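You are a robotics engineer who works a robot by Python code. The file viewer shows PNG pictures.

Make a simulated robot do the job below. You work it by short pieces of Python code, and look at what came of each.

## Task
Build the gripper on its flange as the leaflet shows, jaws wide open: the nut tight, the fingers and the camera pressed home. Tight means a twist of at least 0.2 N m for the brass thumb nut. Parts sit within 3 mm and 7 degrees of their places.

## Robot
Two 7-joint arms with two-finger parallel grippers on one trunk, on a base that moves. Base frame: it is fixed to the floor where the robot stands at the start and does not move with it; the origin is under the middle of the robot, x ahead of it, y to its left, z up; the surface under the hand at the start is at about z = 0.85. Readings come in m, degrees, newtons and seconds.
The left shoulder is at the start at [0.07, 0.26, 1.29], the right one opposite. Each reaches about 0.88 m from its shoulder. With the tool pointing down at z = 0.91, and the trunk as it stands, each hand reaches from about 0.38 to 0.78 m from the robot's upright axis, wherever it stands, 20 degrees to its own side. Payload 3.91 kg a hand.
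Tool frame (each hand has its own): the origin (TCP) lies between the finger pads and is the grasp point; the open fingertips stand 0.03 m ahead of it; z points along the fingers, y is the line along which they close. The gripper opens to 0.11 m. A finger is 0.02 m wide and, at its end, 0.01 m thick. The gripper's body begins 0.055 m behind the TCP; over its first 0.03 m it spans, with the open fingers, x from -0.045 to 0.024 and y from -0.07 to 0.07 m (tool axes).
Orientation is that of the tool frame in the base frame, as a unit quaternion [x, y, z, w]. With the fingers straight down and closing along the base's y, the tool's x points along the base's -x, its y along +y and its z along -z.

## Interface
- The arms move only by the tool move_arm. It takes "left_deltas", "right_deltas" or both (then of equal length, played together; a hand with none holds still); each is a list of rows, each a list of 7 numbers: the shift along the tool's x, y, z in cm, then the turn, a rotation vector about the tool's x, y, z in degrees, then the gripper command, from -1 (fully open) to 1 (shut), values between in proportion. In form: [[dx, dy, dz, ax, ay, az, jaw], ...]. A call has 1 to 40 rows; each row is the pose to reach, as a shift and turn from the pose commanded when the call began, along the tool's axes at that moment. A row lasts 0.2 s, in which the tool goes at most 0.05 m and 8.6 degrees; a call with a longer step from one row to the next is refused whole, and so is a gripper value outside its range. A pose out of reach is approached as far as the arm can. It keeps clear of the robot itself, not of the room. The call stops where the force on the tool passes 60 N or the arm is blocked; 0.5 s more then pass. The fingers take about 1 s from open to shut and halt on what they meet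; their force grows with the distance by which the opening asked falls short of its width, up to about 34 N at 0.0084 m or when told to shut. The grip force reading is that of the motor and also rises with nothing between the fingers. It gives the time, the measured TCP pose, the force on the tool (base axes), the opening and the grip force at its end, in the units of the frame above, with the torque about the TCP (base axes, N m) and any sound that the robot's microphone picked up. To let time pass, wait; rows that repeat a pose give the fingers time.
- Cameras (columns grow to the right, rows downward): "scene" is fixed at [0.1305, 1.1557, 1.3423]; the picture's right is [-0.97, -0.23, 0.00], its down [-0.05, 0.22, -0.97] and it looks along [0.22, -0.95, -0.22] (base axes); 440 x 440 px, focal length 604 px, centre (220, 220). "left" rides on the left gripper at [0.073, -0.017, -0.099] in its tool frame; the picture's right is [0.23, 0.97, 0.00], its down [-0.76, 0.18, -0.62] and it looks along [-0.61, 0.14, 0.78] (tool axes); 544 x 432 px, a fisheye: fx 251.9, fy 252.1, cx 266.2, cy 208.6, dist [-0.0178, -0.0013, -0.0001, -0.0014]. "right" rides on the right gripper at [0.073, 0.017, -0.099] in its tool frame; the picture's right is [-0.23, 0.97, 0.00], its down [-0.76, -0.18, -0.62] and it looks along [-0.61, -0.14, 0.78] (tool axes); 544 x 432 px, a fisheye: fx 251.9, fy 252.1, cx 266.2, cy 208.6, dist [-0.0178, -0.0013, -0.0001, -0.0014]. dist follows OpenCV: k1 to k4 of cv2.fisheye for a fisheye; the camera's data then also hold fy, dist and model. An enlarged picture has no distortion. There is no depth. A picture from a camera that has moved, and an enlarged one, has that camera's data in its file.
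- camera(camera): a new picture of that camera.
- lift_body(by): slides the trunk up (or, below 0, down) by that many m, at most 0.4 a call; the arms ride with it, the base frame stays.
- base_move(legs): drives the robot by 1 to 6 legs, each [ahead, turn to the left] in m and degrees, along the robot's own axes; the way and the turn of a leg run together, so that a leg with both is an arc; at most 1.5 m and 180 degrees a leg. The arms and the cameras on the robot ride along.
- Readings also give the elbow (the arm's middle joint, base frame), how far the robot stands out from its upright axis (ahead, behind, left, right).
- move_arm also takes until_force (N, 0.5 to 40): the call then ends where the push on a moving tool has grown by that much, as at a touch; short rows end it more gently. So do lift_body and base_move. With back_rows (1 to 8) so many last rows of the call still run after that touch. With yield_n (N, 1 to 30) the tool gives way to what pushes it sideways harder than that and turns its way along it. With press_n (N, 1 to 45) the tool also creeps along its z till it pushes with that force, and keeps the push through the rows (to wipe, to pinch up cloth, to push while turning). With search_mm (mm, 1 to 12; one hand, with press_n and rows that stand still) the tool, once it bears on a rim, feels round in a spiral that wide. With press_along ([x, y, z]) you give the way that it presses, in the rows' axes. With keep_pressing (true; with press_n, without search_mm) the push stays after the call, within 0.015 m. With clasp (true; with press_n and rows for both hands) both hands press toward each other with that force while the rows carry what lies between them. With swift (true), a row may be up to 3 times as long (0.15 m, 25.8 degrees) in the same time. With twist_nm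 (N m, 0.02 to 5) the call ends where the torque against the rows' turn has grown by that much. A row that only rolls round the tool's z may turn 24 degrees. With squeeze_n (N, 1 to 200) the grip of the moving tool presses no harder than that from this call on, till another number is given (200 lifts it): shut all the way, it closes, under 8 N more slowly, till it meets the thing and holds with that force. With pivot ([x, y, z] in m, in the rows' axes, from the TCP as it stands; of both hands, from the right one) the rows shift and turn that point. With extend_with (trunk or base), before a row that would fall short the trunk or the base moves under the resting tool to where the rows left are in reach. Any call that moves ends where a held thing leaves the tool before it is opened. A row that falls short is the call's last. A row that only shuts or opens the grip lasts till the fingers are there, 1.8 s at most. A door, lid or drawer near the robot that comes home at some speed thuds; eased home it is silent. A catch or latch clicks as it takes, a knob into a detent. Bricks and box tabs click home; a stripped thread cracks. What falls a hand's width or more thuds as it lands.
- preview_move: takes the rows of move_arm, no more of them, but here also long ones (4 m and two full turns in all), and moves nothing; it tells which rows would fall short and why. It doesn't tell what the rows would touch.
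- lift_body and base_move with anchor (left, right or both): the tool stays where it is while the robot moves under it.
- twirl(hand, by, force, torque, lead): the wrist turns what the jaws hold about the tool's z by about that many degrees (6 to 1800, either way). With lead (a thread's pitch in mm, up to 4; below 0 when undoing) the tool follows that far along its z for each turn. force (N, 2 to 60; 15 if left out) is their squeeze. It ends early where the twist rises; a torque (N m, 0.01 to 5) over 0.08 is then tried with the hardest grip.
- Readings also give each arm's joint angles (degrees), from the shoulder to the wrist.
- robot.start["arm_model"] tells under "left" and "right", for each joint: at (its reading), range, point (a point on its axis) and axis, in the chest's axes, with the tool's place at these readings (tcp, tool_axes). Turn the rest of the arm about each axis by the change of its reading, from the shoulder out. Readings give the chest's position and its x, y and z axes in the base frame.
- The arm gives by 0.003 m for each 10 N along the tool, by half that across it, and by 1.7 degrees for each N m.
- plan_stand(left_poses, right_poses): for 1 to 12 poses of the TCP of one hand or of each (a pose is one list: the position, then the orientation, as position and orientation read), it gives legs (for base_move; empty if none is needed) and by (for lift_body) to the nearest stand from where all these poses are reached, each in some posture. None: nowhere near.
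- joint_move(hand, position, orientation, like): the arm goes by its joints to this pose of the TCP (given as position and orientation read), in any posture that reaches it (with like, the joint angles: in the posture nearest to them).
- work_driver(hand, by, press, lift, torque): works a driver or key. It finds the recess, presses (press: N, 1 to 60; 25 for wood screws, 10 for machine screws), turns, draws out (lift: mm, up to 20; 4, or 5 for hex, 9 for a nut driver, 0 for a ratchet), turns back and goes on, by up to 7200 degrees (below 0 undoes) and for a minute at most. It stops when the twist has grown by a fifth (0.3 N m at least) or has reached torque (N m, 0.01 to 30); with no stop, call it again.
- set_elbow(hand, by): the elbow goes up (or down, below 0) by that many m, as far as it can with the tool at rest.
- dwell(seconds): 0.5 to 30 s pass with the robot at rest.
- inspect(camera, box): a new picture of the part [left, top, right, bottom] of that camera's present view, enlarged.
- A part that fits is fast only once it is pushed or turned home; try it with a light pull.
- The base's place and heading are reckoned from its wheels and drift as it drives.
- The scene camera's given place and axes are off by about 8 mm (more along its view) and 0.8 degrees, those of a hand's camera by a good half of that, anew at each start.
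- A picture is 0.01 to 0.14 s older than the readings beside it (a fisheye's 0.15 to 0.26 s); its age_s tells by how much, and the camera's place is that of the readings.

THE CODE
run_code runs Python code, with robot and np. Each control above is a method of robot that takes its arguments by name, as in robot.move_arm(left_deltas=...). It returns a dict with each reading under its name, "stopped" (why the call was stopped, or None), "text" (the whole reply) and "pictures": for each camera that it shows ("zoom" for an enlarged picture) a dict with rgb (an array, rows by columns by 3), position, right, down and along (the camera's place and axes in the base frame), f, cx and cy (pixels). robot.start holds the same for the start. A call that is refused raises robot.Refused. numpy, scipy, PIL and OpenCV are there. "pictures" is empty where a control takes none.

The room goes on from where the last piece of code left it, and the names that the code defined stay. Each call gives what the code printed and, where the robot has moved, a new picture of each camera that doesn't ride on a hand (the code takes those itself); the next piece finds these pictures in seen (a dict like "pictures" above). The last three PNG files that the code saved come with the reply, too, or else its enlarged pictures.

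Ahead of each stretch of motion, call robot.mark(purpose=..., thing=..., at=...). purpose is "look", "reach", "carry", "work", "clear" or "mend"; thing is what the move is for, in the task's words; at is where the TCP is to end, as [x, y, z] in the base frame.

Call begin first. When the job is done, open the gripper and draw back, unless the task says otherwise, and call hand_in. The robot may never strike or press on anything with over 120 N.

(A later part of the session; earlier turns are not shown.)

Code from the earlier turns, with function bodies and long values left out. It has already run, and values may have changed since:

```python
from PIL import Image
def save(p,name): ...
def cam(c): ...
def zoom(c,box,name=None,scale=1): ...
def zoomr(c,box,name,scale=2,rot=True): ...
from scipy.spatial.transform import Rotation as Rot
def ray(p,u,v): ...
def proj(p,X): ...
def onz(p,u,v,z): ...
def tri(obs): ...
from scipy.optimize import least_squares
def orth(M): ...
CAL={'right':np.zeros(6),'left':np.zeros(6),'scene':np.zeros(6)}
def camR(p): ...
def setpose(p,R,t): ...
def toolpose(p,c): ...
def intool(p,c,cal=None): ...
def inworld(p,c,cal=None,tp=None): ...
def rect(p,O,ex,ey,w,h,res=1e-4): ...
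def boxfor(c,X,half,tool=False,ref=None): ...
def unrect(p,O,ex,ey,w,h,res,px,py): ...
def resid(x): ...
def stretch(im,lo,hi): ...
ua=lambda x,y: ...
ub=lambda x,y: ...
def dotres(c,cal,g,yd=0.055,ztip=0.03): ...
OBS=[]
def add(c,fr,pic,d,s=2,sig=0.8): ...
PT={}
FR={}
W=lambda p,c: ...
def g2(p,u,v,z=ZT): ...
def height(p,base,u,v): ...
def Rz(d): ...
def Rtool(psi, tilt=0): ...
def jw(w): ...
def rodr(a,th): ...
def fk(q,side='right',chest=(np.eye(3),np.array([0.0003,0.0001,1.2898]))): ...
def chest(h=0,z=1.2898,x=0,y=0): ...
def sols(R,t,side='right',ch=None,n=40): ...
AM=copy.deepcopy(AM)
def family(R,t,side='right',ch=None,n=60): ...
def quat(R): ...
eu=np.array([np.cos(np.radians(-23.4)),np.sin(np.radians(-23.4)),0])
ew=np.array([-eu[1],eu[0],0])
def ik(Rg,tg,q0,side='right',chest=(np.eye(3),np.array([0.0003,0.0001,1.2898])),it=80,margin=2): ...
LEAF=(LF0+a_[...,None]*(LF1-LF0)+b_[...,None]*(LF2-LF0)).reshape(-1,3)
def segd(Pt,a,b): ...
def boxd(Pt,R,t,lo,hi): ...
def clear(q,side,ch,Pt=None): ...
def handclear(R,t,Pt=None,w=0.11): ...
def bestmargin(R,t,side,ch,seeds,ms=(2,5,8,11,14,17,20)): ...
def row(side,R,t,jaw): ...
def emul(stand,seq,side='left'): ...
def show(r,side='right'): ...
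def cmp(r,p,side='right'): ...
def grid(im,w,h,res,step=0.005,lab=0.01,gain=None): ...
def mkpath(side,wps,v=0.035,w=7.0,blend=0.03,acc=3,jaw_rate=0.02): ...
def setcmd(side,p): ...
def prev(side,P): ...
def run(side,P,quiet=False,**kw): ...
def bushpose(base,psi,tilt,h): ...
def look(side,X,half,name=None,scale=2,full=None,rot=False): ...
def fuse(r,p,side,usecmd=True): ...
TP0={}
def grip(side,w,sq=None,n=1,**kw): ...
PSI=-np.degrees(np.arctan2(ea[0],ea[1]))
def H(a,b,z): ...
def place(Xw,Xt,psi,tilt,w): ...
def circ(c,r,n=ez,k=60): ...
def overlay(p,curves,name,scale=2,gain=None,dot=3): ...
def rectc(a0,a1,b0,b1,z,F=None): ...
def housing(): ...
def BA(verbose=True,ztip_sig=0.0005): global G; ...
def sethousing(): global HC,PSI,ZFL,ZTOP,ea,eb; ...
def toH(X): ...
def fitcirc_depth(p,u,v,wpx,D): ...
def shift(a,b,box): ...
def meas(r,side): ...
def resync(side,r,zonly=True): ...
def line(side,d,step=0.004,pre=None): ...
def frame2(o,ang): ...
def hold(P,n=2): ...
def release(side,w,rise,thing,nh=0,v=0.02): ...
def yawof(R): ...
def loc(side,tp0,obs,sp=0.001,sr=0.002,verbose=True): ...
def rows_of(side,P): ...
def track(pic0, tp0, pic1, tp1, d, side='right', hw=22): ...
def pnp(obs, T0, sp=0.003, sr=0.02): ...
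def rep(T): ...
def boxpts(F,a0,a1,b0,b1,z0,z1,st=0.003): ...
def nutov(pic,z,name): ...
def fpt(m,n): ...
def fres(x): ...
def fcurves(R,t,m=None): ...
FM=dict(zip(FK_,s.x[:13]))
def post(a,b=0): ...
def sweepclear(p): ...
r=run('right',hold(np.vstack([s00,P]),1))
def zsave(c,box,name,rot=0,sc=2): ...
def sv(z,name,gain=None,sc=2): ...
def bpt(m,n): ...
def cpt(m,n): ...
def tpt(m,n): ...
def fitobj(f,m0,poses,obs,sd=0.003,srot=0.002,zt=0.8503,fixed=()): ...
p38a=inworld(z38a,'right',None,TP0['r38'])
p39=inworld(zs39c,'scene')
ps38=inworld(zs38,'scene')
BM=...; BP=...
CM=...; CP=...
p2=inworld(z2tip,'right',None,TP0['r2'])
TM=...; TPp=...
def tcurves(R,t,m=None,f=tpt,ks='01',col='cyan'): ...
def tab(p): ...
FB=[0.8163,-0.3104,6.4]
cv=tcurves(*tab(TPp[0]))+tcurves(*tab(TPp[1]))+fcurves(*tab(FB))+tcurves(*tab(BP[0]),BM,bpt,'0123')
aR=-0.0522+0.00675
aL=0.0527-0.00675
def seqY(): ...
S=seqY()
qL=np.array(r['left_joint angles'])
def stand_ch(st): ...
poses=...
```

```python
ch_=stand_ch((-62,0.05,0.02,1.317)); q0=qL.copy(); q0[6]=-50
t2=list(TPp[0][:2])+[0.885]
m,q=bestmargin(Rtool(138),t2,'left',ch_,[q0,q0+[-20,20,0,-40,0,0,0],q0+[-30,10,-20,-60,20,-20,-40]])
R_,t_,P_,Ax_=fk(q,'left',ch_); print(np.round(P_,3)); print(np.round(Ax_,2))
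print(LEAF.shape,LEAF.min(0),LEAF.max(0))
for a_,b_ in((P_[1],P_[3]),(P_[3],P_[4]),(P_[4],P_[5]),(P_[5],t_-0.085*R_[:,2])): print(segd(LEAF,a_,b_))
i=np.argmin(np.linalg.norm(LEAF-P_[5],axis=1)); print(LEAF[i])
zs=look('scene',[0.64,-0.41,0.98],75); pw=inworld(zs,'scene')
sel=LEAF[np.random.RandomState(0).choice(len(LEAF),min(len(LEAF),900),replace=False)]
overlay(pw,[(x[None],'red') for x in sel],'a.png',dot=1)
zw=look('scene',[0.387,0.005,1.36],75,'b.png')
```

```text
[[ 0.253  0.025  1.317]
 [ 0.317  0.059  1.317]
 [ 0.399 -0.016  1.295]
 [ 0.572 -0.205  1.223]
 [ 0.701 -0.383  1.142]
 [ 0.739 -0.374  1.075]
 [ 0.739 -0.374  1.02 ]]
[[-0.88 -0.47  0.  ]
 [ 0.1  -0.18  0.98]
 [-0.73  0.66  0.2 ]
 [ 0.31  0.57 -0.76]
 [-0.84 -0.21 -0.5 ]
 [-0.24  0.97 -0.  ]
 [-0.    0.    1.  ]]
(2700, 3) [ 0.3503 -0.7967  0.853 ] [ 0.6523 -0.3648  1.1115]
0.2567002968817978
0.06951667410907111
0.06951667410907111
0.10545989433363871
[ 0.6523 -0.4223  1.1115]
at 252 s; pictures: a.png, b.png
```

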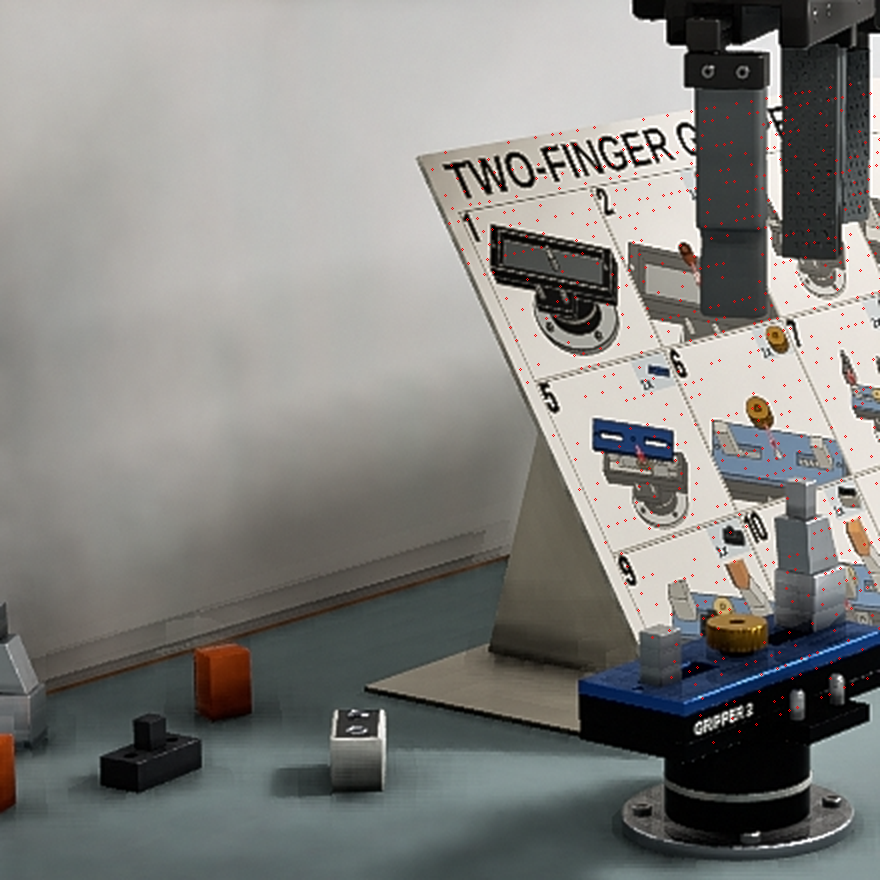

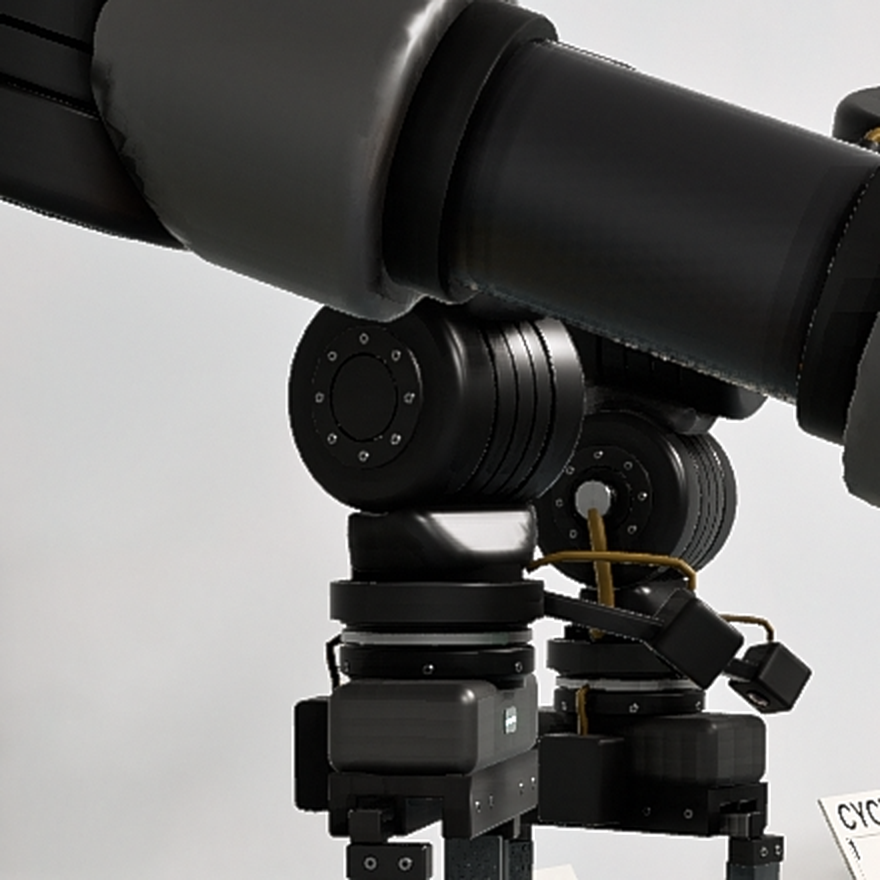

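```python
def seqZ(tB=-10,t2=12):
    S=[]
    def vis(p,z,psi,zup,tilt=0): S.extend([([p[0],p[1],zup],psi,tilt),([p[0],p[1],z],psi,tilt),([p[0],p[1],zup],psi,tilt)])
    S.append(([0.55,-0.3,1.08],60,0))
    vis([FB[0]-0.007,FB[1]],0.89,186.4,0.97,tB); vis(H(0.0527+0.007,0,0),0.968,65.7,1.04,tB)
    vis(TPp[1],0.888,86,0.95); vis(H(aR,0,0),1.014,155.7,1.06)
    vis(TPp[0],0.888,228,0.95,t2); vis(H(aL,0.007,0),1.014,155.7,1.06,t2)
    vis(BP[0],0.883,162,0.95); vis(H(0,-0.045,0),0.941,155.7,1.04)
    vis(CP[0],0.886,197.5,0.95); vis(H(0,-0.045,0),0.957,155.7,1.05)
    return S
S=seqZ()
def emul2(st,S):
    th,uc,wc,z=st; c=uc*eu+wc*ew; Pp=[]
    for t,psi,tilt in S: Pp.append(np.r_[Rz(-th)@(np.array(t)-c)+[0,0,1.317-z],psi-th,tilt,0.11])
    return prev('left',np.array(Pp))
for st in [(-62,0.045,0.02,1.317),(-60,0.045,0.02,1.317),(-58,0.045,0.02,1.317),(-64,0.04,0.017,1.317),(-66,0.03,0.013,1.317)]:
    print(st)
    for part in (S[:13],S[:1]+[([0.6,-0.3,1.06],150,0)]+S[13:25],S[:1]+[([0.6,-0.3,1.06],150,0)]+S[25:]):
        try: print('   ',emul2(st,part)[:220])
        except robot.Refused as e: print('ref '+str(e)[:80])
    ch_=stand_ch(st); out=[]
    for k in [2,5,6,8,11,12,14,15,17,18,20,23,24,26,29,30]:
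        t,psi,tilt=S[k]; q0=qL.copy(); q0[6]=-155+psi+62
        m,q=bestmargin(Rtool(psi,tilt),t,'left',ch_,[q0,q0+[-20,20,0,-40,0,0,0],q0+[-30,10,-20,-60,20,-20,-40]])
        out.append((k,m,None if q is None else int(q[3]),None if q is None else int(1000*clear(q,'left',ch_))))
    print('   ',out)
```

```text
(-62, 0.045, 0.02, 1.317)
    every row is in reach
    every row is in reach
    every row is in reach
    [(2, 20, 35, 88), (5, 11, 130, 175), (6, 5, 136, 204), (8, 20, 60, 188), (11, 20, 116, 149), (12, 20, 118, 173), (14, 20, 26, 59), (15, 20, 39, 83), (17, 20, 120, 160), (18, 20, 123, 180), (20, 20, 62, 111), (23, 20, 123, 160), (24, 11, 132, 209), (26, 20, 80, 64), (29, 17, 125, 167), (30, 11, 132, 214)]
(-60, 0.045, 0.02, 1.317)
    every row is in reach
    every row is in reach
    every row is in reach
    [(2, 20, 28, 83), (5, 14, 128, 175), (6, 8, 134, 204), (8, 20, 57, 187), (11, 20, 114, 149), (12, 20, 116, 173), (14, 17, 19, 51), (15, 20, 33, 82), (17, 20, 118, 160), (18, 20, 121, 180), (20, 20, 59, 110), (23, 20, 121, 160), (24, 11, 130, 209), (26, 20, 77, 64), (29, 20, 123, 167), (30, 11, 130, 214)]
(-58, 0.045, 0.02, 1.317)
    every row is in reach
    every row is in reach
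    every row is in reach
    [(2, 14, 18, 73), (5, 17, 126, 175), (6, 11, 132, 204), (8, 20, 54, 186), (11, 20, 112, 149), (12, 20, 114, 173), (14, 8, 14, 46), (15, 20, 25, 79), (17, 20, 116, 160), (18, 20, 119, 180), (20, 20, 56, 109), (23, 20, 119, 160), (24, 14, 128, 209), (26, 20, 75, 64), (29, 20, 121, 167), (30, 14, 128, 214)]
(-64, 0.04, 0.017, 1.317)
    every row is in reach
    every row is in reach
    every row is in reach
    [(2, 20, 37, 90), (5, 11, 131, 175), (6, 5, 137, 204), (8, 20, 61, 188), (11, 20, 118, 149), (12, 20, 120, 173), (14, 20, 30, 62), (15, 20, 41, 83), (17, 20, 122, 160), (18, 17, 124, 180), (20, 20, 63, 111), (23, 17, 125, 160), (24, 8, 134, 209), (26, 20, 81, 64), (29, 14, 126, 167), (30, 8, 134, 214)]
(-66, 0.03, 0.013, 1.317)
    every row is in reach
    every row is in reach
    every row is in reach
    [(2, 20, 36, 89), (5, 11, 131, 175), (6, 5, 137, 204), (8, 20, 60, 187), (11, 20, 119, 149), (12, 20, 121, 173), (14, 20, 28, 60), (15, 20, 40, 83), (17, 20, 122, 160), (18, 17, 125, 180), (20, 20, 63, 111), (23, 17, 126, 160), (24, 8, 135, 209), (26, 20, 81, 64), (29, 14, 128, 167), (30, 8, 135, 214)]
at 252 s; pictures: scene
```

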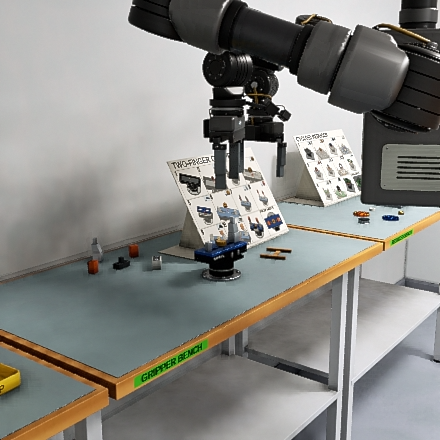

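```python
def arcstand(d,th,z=1.317):
    a=np.radians(th)/2; c=d*np.sin(a)/a*np.array([np.cos(a),np.sin(a),0]); return (th,c@eu,c@ew,z)
for leg in [(0,-70),(0,-73),(0.02,-66),(0.03,-63),(0.04,-61)]:
    st=arcstand(*leg); print(leg,np.round(st,3))
    for part in (S[:13],S[:1]+[([0.6,-0.3,1.06],150,0)]+S[13:25],S[:1]+[([0.6,-0.3,1.06],150,0)]+S[25:]):
        try: print('   ',emul2(st,part)[:220])
        except robot.Refused as e: print('ref '+str(e)[:80])
    ch_=stand_ch(st); out=[]
    for k in [2,5,6,8,11,12,14,15,17,18,20,23,24,26,29,30]:
        t,psi,tilt=S[k]; q0=qL.copy(); q0[6]=-155+psi+62
        m,q=bestmargin(Rtool(psi,tilt),t,'left',ch_,[q0,q0+[-20,20,0,-40,0,0,0],q0+[-30,10,-20,-60,20,-20,-40]])
        out.append((k,m,None if q is None else int(q[3]),None if q is None else int(1000*clear(q,'left',ch_))))
    print('   ',out)
```

```text
(0, -70) [-70.      0.      0.      1.317]
    every row is in reach
    every row is in reach
    every row is in reach
    [(2, 20, 25, 77), (5, 11, 130, 175), (6, 8, 135, 204), (8, 20, 52, 181), (11, 20, 120, 149), (12, 17, 122, 173), (14, 17, 19, 45), (15, 20, 29, 80), (17, 17, 121, 160), (18, 14, 123, 180), (20, 20, 57, 108), (23, 17, 126, 160), (24, 8, 135, 209), (26, 20, 78, 64), (29, 14, 128, 167), (30, 5, 136, 214)]
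(0, -73) [-73.      0.      0.      1.317]
    every row is in reach
    every row is in reach
    every row is in reach
    [(2, 20, 34, 84), (5, 11, 131, 175), (6, 5, 138, 204), (8, 20, 55, 181), (11, 20, 123, 149), (12, 17, 125, 173), (14, 20, 25, 54), (15, 20, 37, 83), (17, 17, 123, 160), (18, 14, 126, 180), (20, 20, 61, 109), (23, 14, 129, 160), (24, 5, 138, 209), (26, 20, 81, 64), (29, 11, 131, 167), (30, 2, 139, 214)]
(0.02, -66) [-66.      0.019  -0.003   1.317]
    every row is in reach
    every row is in reach
    every row is in reach
    [(2, 20, 31, 83), (5, 11, 130, 175), (6, 5, 136, 204), (8, 20, 55, 184), (11, 20, 120, 149), (12, 20, 122, 173), (14, 20, 22, 51), (15, 20, 35, 82), (17, 20, 121, 160), (18, 17, 124, 180), (20, 20, 60, 109), (23, 17, 126, 160), (24, 8, 135, 209), (26, 20, 80, 64), (29, 14, 128, 167), (30, 5, 136, 214)]
(0.03, -63) [-63.      0.028  -0.004   1.317]
    every row is in reach
    every row is in reach
    every row is in reach
    [(2, 20, 30, 83), (5, 11, 130, 175), (6, 5, 136, 204), (8, 20, 56, 185), (11, 20, 118, 149), (12, 20, 121, 173), (14, 20, 22, 51), (15, 20, 34, 82), (17, 20, 121, 160), (18, 20, 123, 180), (20, 20, 59, 110), (23, 17, 125, 160), (24, 8, 134, 209), (26, 20, 79, 64), (29, 14, 127, 167), (30, 8, 135, 214)]
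(0.04, -61) [-61.      0.038  -0.005   1.317]
    every row is in reach
    every row is in reach
    every row is in reach
    [(2, 20, 32, 85), (5, 11, 130, 175), (6, 5, 136, 204), (8, 20, 57, 186), (11, 20, 118, 149), (12, 20, 120, 173), (14, 20, 23, 54), (15, 20, 36, 82), (17, 20, 121, 160), (18, 20, 123, 180), (20, 20, 60, 110), (23, 17, 125, 160), (24, 8, 134, 209), (26, 20, 79, 64), (29, 17, 127, 167), (30, 8, 134, 214)]
at 252 s; pictures: scene
```

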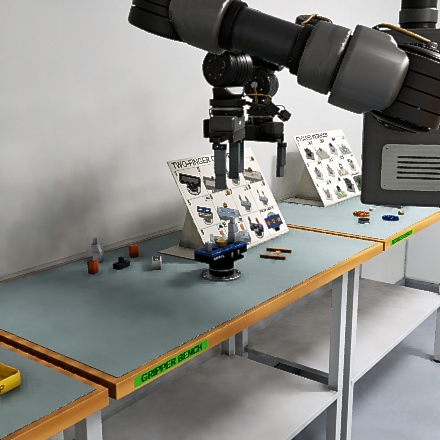

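```python
L39=cam('left'); r39=r
robot.mark(purpose='reach',thing='finger',at=[0.809,-0.311,0.89])
r=robot.base_move(legs=[[0.035,-63]]); print(r['text'])
L40=cam('left'); R40=cam('right'); r40=r
sv(L40,'a.png'); sv(R40,'b.png')
```

```text
clock: 255.4
left_position: [0.2066, -0.3616, 1.1616]
left_orientation: [0.526, 0.851, 0.0, 0.0]
left_contact_force: [-0.9, 0.7, 0.9]
left_ft_torque: [-0.03, -0.01, 0.01]
left_gripper_width: 0.1098
left_finger_force: 0.1
left_joint angles: [109.3, 1.7, -88.9, 115.4, -83.0, 18.1, -155.1]
left_elbow: [0.4331, -0.2966, 1.4429]
right_position: [-0.1053, -0.5109, 1.1271]
right_orientation: [-0.016, 1.0, 0.0, 0.002]
right_contact_force: [1.0, -0.4, -0.5]
right_ft_torque: [0.01, 0.02, 0.0]
right_gripper_width: 0.1098
right_finger_force: 0.0
right_joint angles: [124.5, 54.2, -119.2, 136.9, -75.3, 13.0, 104.0]
right_elbow: [-0.3392, -0.5131, 1.442]
trunk travel left (down, up): [-0.828, 0.112]
robot x, y, heading: [0.0318, -0.0192, -63.3]
stands out: [0.506, 0.284, 0.323, 0.627]
chest position: [0.0299, -0.0171, 1.3181]
chest axes: [[0.4453, -0.8954, -0.0005], [0.8954, 0.4453, -0.0003], [0.0005, -0.0003, 1.0]]
at 255 s; pictures: scene, a.png, b.png
```

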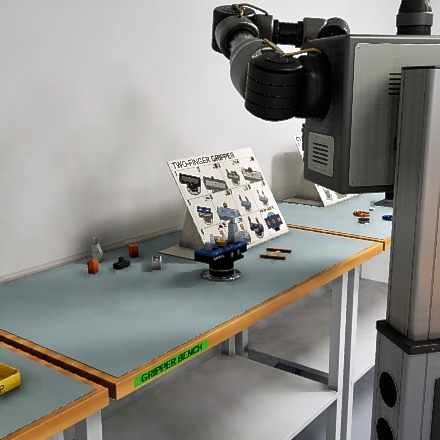

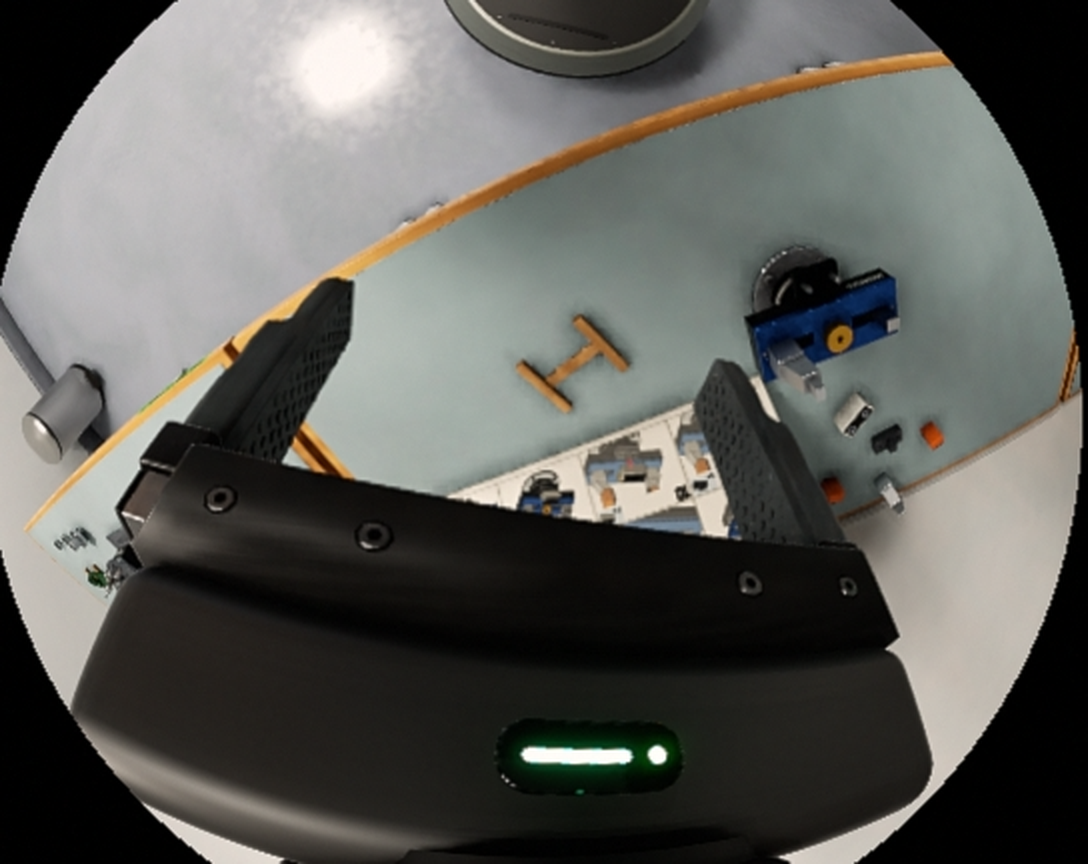

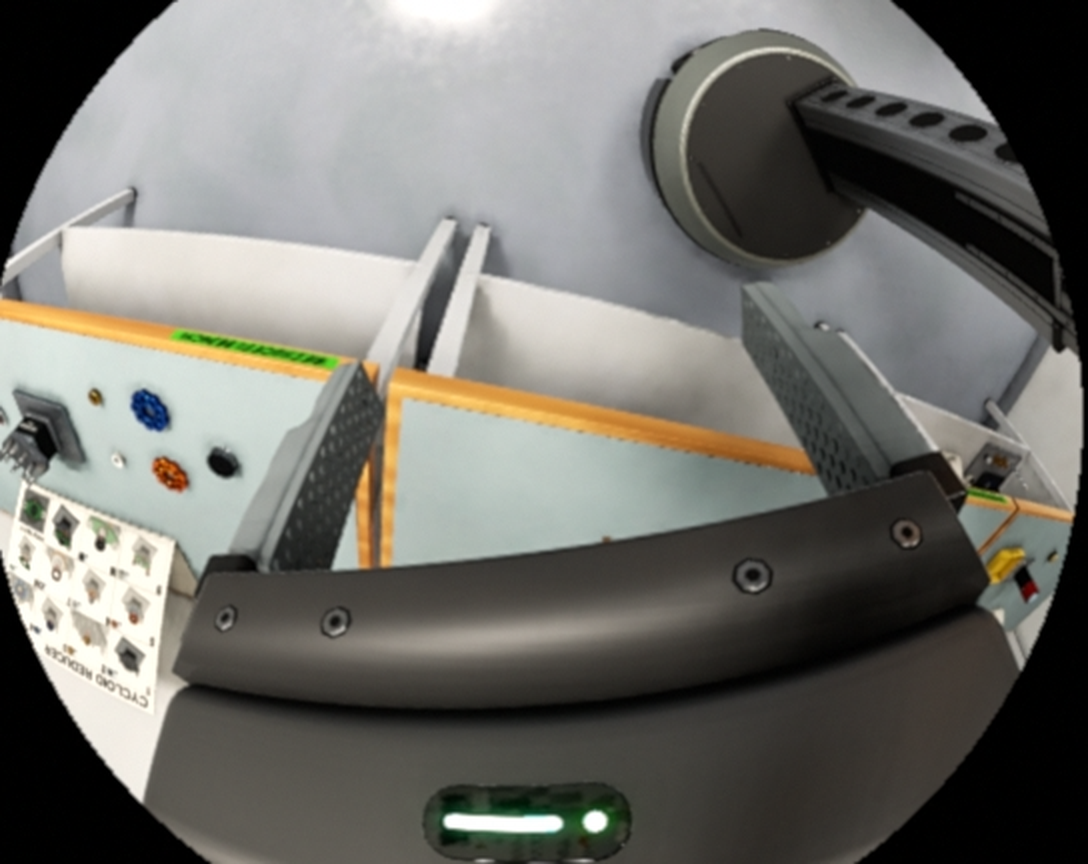

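```python
print(CAL); TP0['l40']=fuse(r,L40,'left',False); print(TP0['l40'],yawof(TP0['l40'][0]))
z40a=look('left',H(0,0,0.93),52,full=L40); z40b=look('left',[0.75,-0.29,0.865],42,full=L40)
TfA=(Rz(PSI+90),H(-0.0523,0.0,0.9270))
def covercv(): return [(np.array([H(a,b,0.9255) for a,b in[(.0718,.0278),(.0718,-.0278),(-.0718,-.0278),(-.0718,.0278),(.0718,.0278)]]),'yellow')]
asmcv=covercv()+post(0.0527)+fcurves(*TfA)+[(PT[n][None],'yellow') for n in ['pinL','cpR','cpL']]+[(H(0,0,0.9394)[None],'red')]
farcv=tcurves(*tab(TPp[0]))+tcurves(*tab(TPp[1]))+fcurves(*tab(FB))+tcurves(*tab(BP[0]),BM,bpt,'0123')+tcurves(*tab(CP[0]),CM,cpt,'01')
overlay(inworld(z40a,'left',None,TP0['l40']),asmcv,'a.png',gain=0.6)
overlay(inworld(z40b,'left',None,TP0['l40']),farcv,'b.png',gain=0.6)
```

```text
{'right': array([-0.0008, -0.0053,  0.0067,  0.0075,  0.0004, -0.0009]), 'left': array([-0.0008, -0.0002, -0.0009,  0.0067,  0.0102, -0.0015]), 'scene': array([ 0.0056, -0.0084, -0.0123,  0.0043, -0.0004,  0.0014])}
(array([[-0.4453,  0.8954,  0.0004],
       [ 0.8954,  0.4453,  0.0001],
       [-0.0001,  0.0004, -1.    ]]), array([ 0.2069, -0.3613,  1.162 ])) 296.44009357102937
at 255 s; pictures: a.png, b.png
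```

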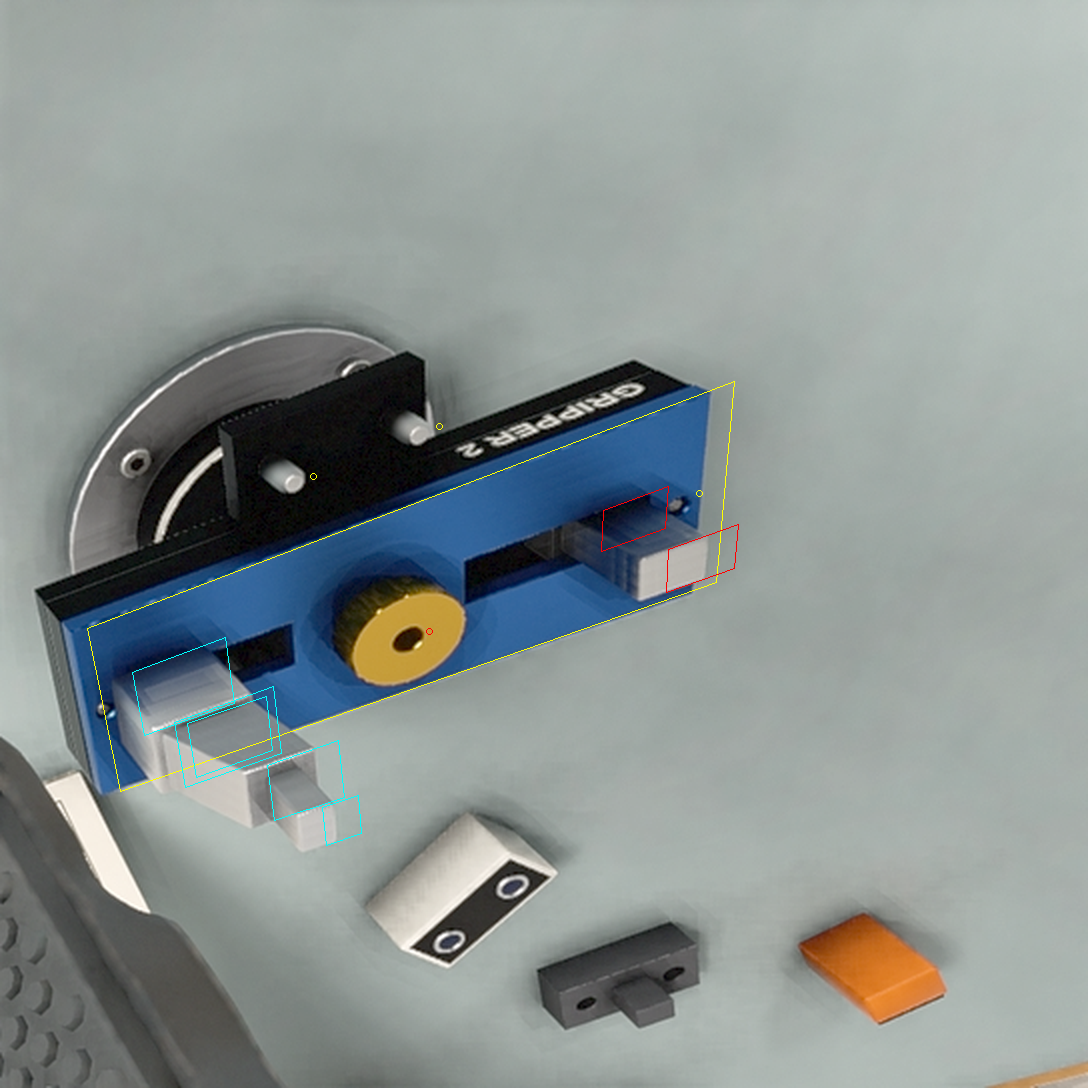

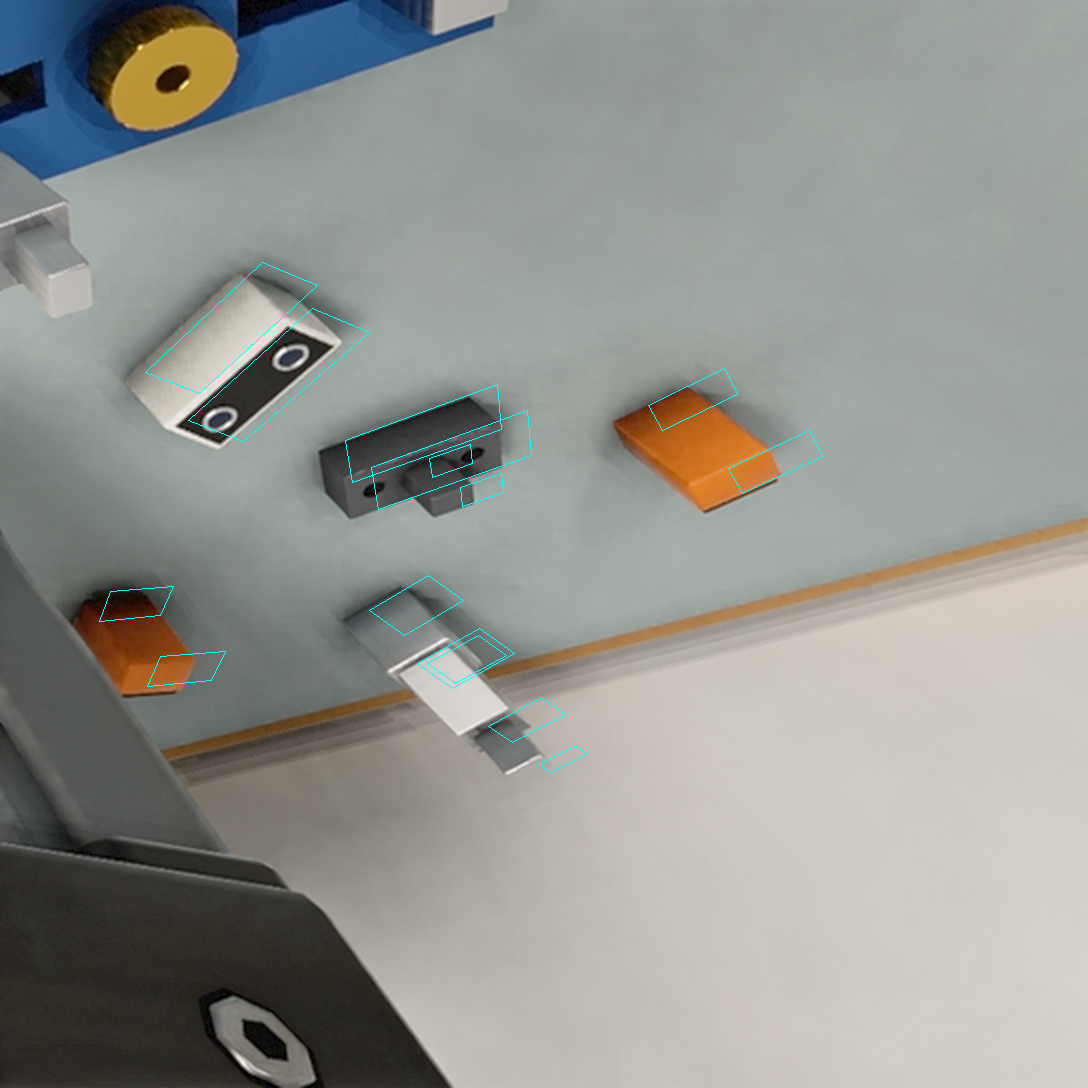

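```python
def zb(c,u,v,h): return robot.inspect(camera=c,box=[u-h,v-h,u+h,v+h])['pictures']['zoom']
def sheet(zs,name,n=2,S=544,gain=0.6):
    W=Image.new('RGB',(S*n,S*((len(zs)+n-1)//n)))
    for i,z in enumerate(zs):
        im=np.clip((z['rgb']/255.)**gain*255,0,255).astype(np.uint8)
        W.paste(Image.fromarray(im).resize((S,S),Image.LANCZOS),((i%n)*S,(i//n)*S))
    W.save(name)
ZR=[zb('right',170,205,36),zb('right',395,165,36),zb('right',135,305,45),zb('right',425,270,60)]
ZL=[zb('left',155,162,36),zb('left',372,203,36),zb('left',135,255,60),zb('left',402,290,45)]
print([z['rgb'].shape for z in ZR+ZL])
sheet(ZR,'a.png'); sheet(ZL,'b.png')
print([(o[0],o[1]) if isinstance(o,tuple) else o for o in OBS][:3] if False else len(OBS)); print(list(FR.keys()))
```

```text
[(544, 544, 3), (544, 544, 3), (544, 544, 3), (544, 544, 3), (544, 544, 3), (544, 544, 3), (544, 544, 3), (544, 544, 3)]
138
['left0', 'right0', 'r1', 'r2', 'r4', 'r5', 'r7', 'r9', 'r14', 'r18']
at 255 s; pictures: a.png, b.png
```

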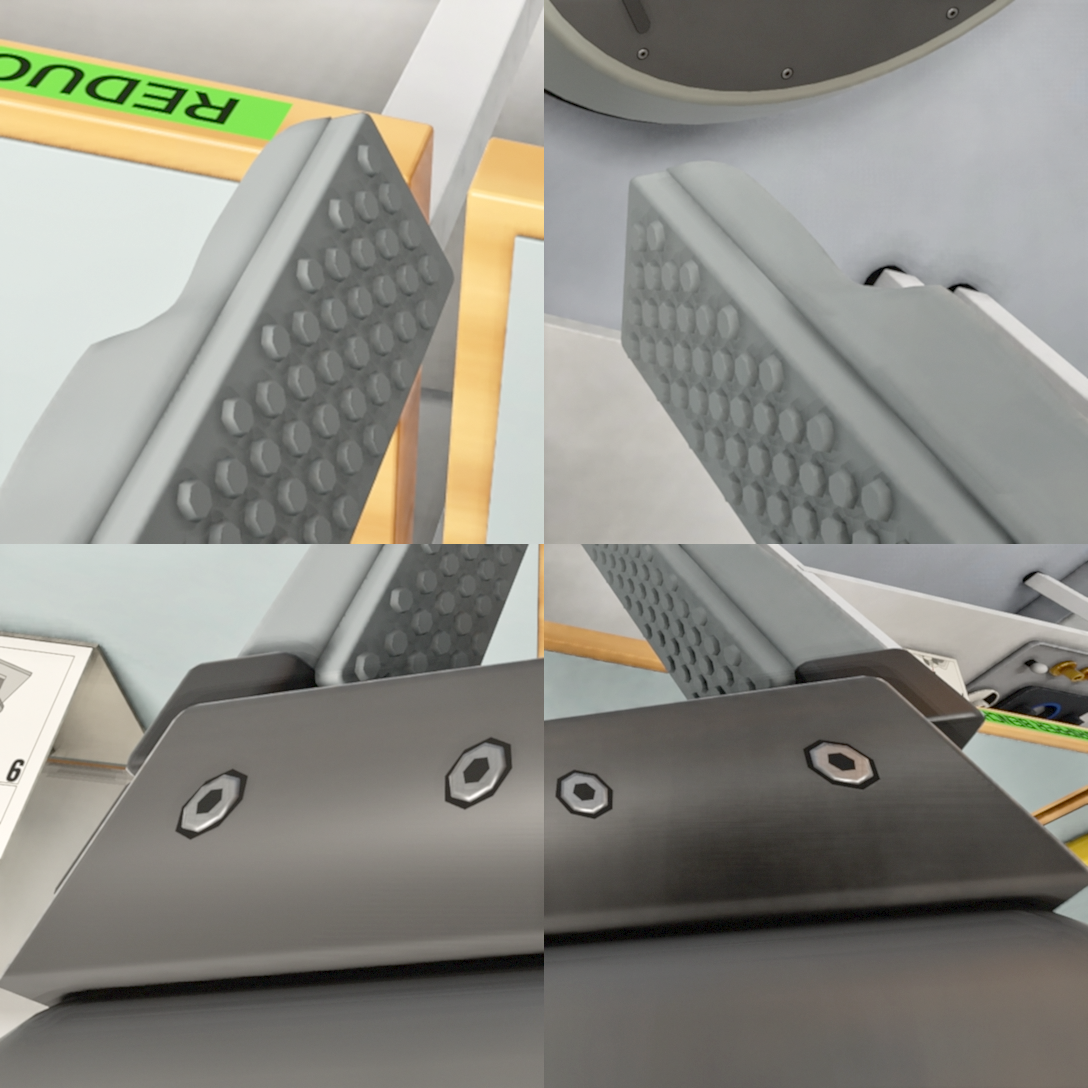

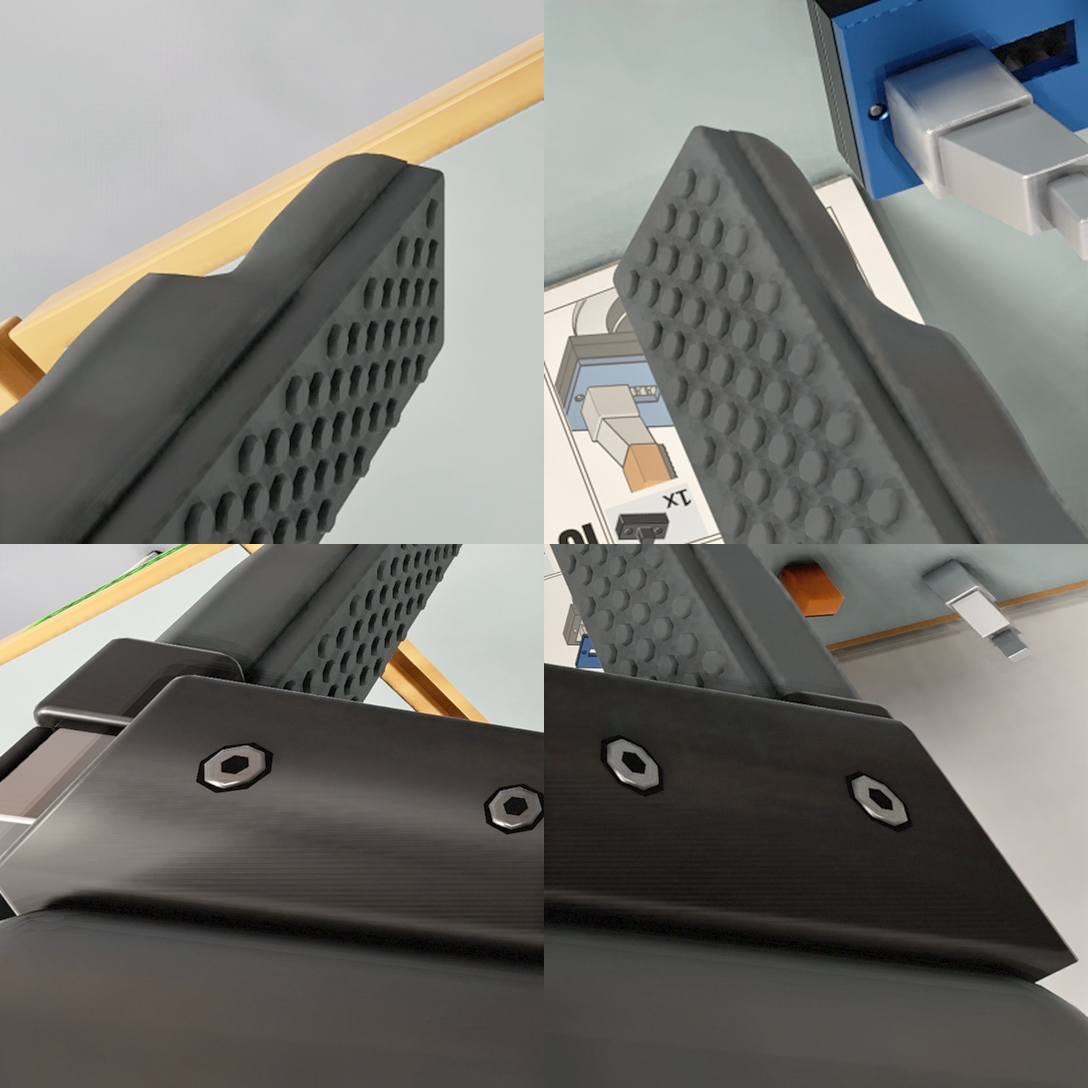

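```python
def symtri(p1,uv1,p2,uv2):
    o1,d1=ray(p1,*uv1); o2,d2=ray(p2,*uv2); M=np.array([1,-1,1]); o2=o2*M; d2=d2*M
    A=np.zeros((3,3));b=np.zeros(3)
    for o,d in((o1,d1),(o2,d2)):
        Q=np.eye(3)-np.outer(d,d);A+=Q;b+=Q@o
    X=np.linalg.solve(A,b); return np.round(X*1000,2),round(np.linalg.norm(np.cross(X-o1,d1))*1000,2)
rr=[intool(z,'right') for z in ZR]; ll=[intool(z,'left') for z in ZL]
print('R outer',symtri(rr[2],(210,258),rr[3],(297,218)),'inner',symtri(rr[2],(478,228),rr[3],(40,248)))
print('L outer',symtri(ll[2],(234,220),ll[3],(336,255)),'inner',symtri(ll[2],(515,263),ll[3],(89,219)))
print('R tipcorner',symtri(rr[0],(366,112),rr[1],(85,180)),symtri(rr[0],(455,274),rr[1],(77,343)))
print('L tipcorner',symtri(ll[0],(443,172),ll[1],(152,125)),symtri(ll[0],(444,340),ll[1],(70,277)))
def W_(p,f,m,n): R,t=tab(p); return tuple(t+R@np.array(f(m,n)))
obs40=[(z40a,{'cpR':(291,481),'cpL':(416,432),'pinL':(676,504),'pinR':(103,709),tuple(H(0,0,0.9394)):(408,639),tuple(H(.0718,-.0278,.9255)):(711,389),tuple(H(-.0718,-.0278,.9255)):(68,633),tuple(H(-.0718,.0278,.9255)):(103,795)}),
 (z40b,{W_(CP[0],cpt,CM,'l+'):(291,357),W_(CP[0],cpt,CM,'l-'):(220,419),W_(BP[0],bpt,BM,'h+'):(473,455),W_(BP[0],bpt,BM,'h-'):(374,490),W_(BP[0],bpt,BM,'0-+'):(319,453),W_(FB,fpt,FM,'0--'):(344,621),W_(FB,fpt,FM,'4+-'):(507,773),W_(TPp[0],tpt,TM,'1+-'):(123,694),W_(TPp[0],tpt,TM,'1++'):(180,692)})]
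def odofit(obs,tp0,side='left'):
    c0=np.array(r40['chest position'])*[1,1,0]
    def tp(x):
        Ro=Rz(np.degrees(x[2])); R=Ro@Rot.from_rotvec(x[6:9]).as_matrix()@tp0[0]; t=Ro@(tp0[1]+x[3:6]-c0)+c0+[x[0],x[1],0]; return R,t
    def res(x):
        r=[]
        for pic,d in obs:
            p=inworld(pic,side,None,tp(x))
            for n,uv in d.items(): r.append((proj(p,PT[n] if isinstance(n,str) else np.array(n))[0]-np.array(uv)/2)/0.9)
        return np.r_[np.concatenate(r),x[:2]/0.005,x[2]/0.02,x[3:6]/0.001,x[6:]/0.003]
    s=least_squares(res,np.zeros(9),x_scale=0.001); print(np.round(s.x*1000,2),np.round(s.fun[:-9],1)); return s.x,tp(s.x)
xo,tp40=odofit(obs40,TP0['l40'])
overlay(inworld(z40a,'left',None,tp40),asmcv,'a.png',gain=0.6)
overlay(inworld(z40b,'left',None,tp40),farcv,'b.png',gain=0.6)
```

```text
R outer (array([ 23.66, -45.74, -64.07]), np.float64(0.01)) inner (array([ 23.45, -25.15, -64.  ]), np.float64(0.05))
L outer (array([ 23.14, -46.28, -63.62]), np.float64(0.03)) inner (array([ 23.2 , -25.33, -63.75]), np.float64(0.01))
R tipcorner (array([ 10.16, -55.11,  28.76]), np.float64(0.05)) (array([ -9.87, -55.86,  30.66]), np.float64(0.05))
L tipcorner (array([  9.35, -56.16,  30.79]), np.float64(0.02)) (array([ -9.32, -55.92,  30.29]), np.float64(0.24))
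[-0.81 -1.15 12.36 -0.03 -0.05 -0.14  0.48 -0.56  0.45] [ 1.6  0.7  1.9  1.2 -0.5 -0.2 -0.2 -0.7 -0.3 -0.5 -0.3  1.7  0.  -0.9 -1.5 -0.1 -1.3  0.1 -1.1  0.1 -0.8 -0.6 -0.7 -1.  -1.  -1.8 -2.2 -0.8  5.7  4.7 -1.7 -0.5  1.9
 -2.2]
at 255 s; pictures: a.png, b.png
```

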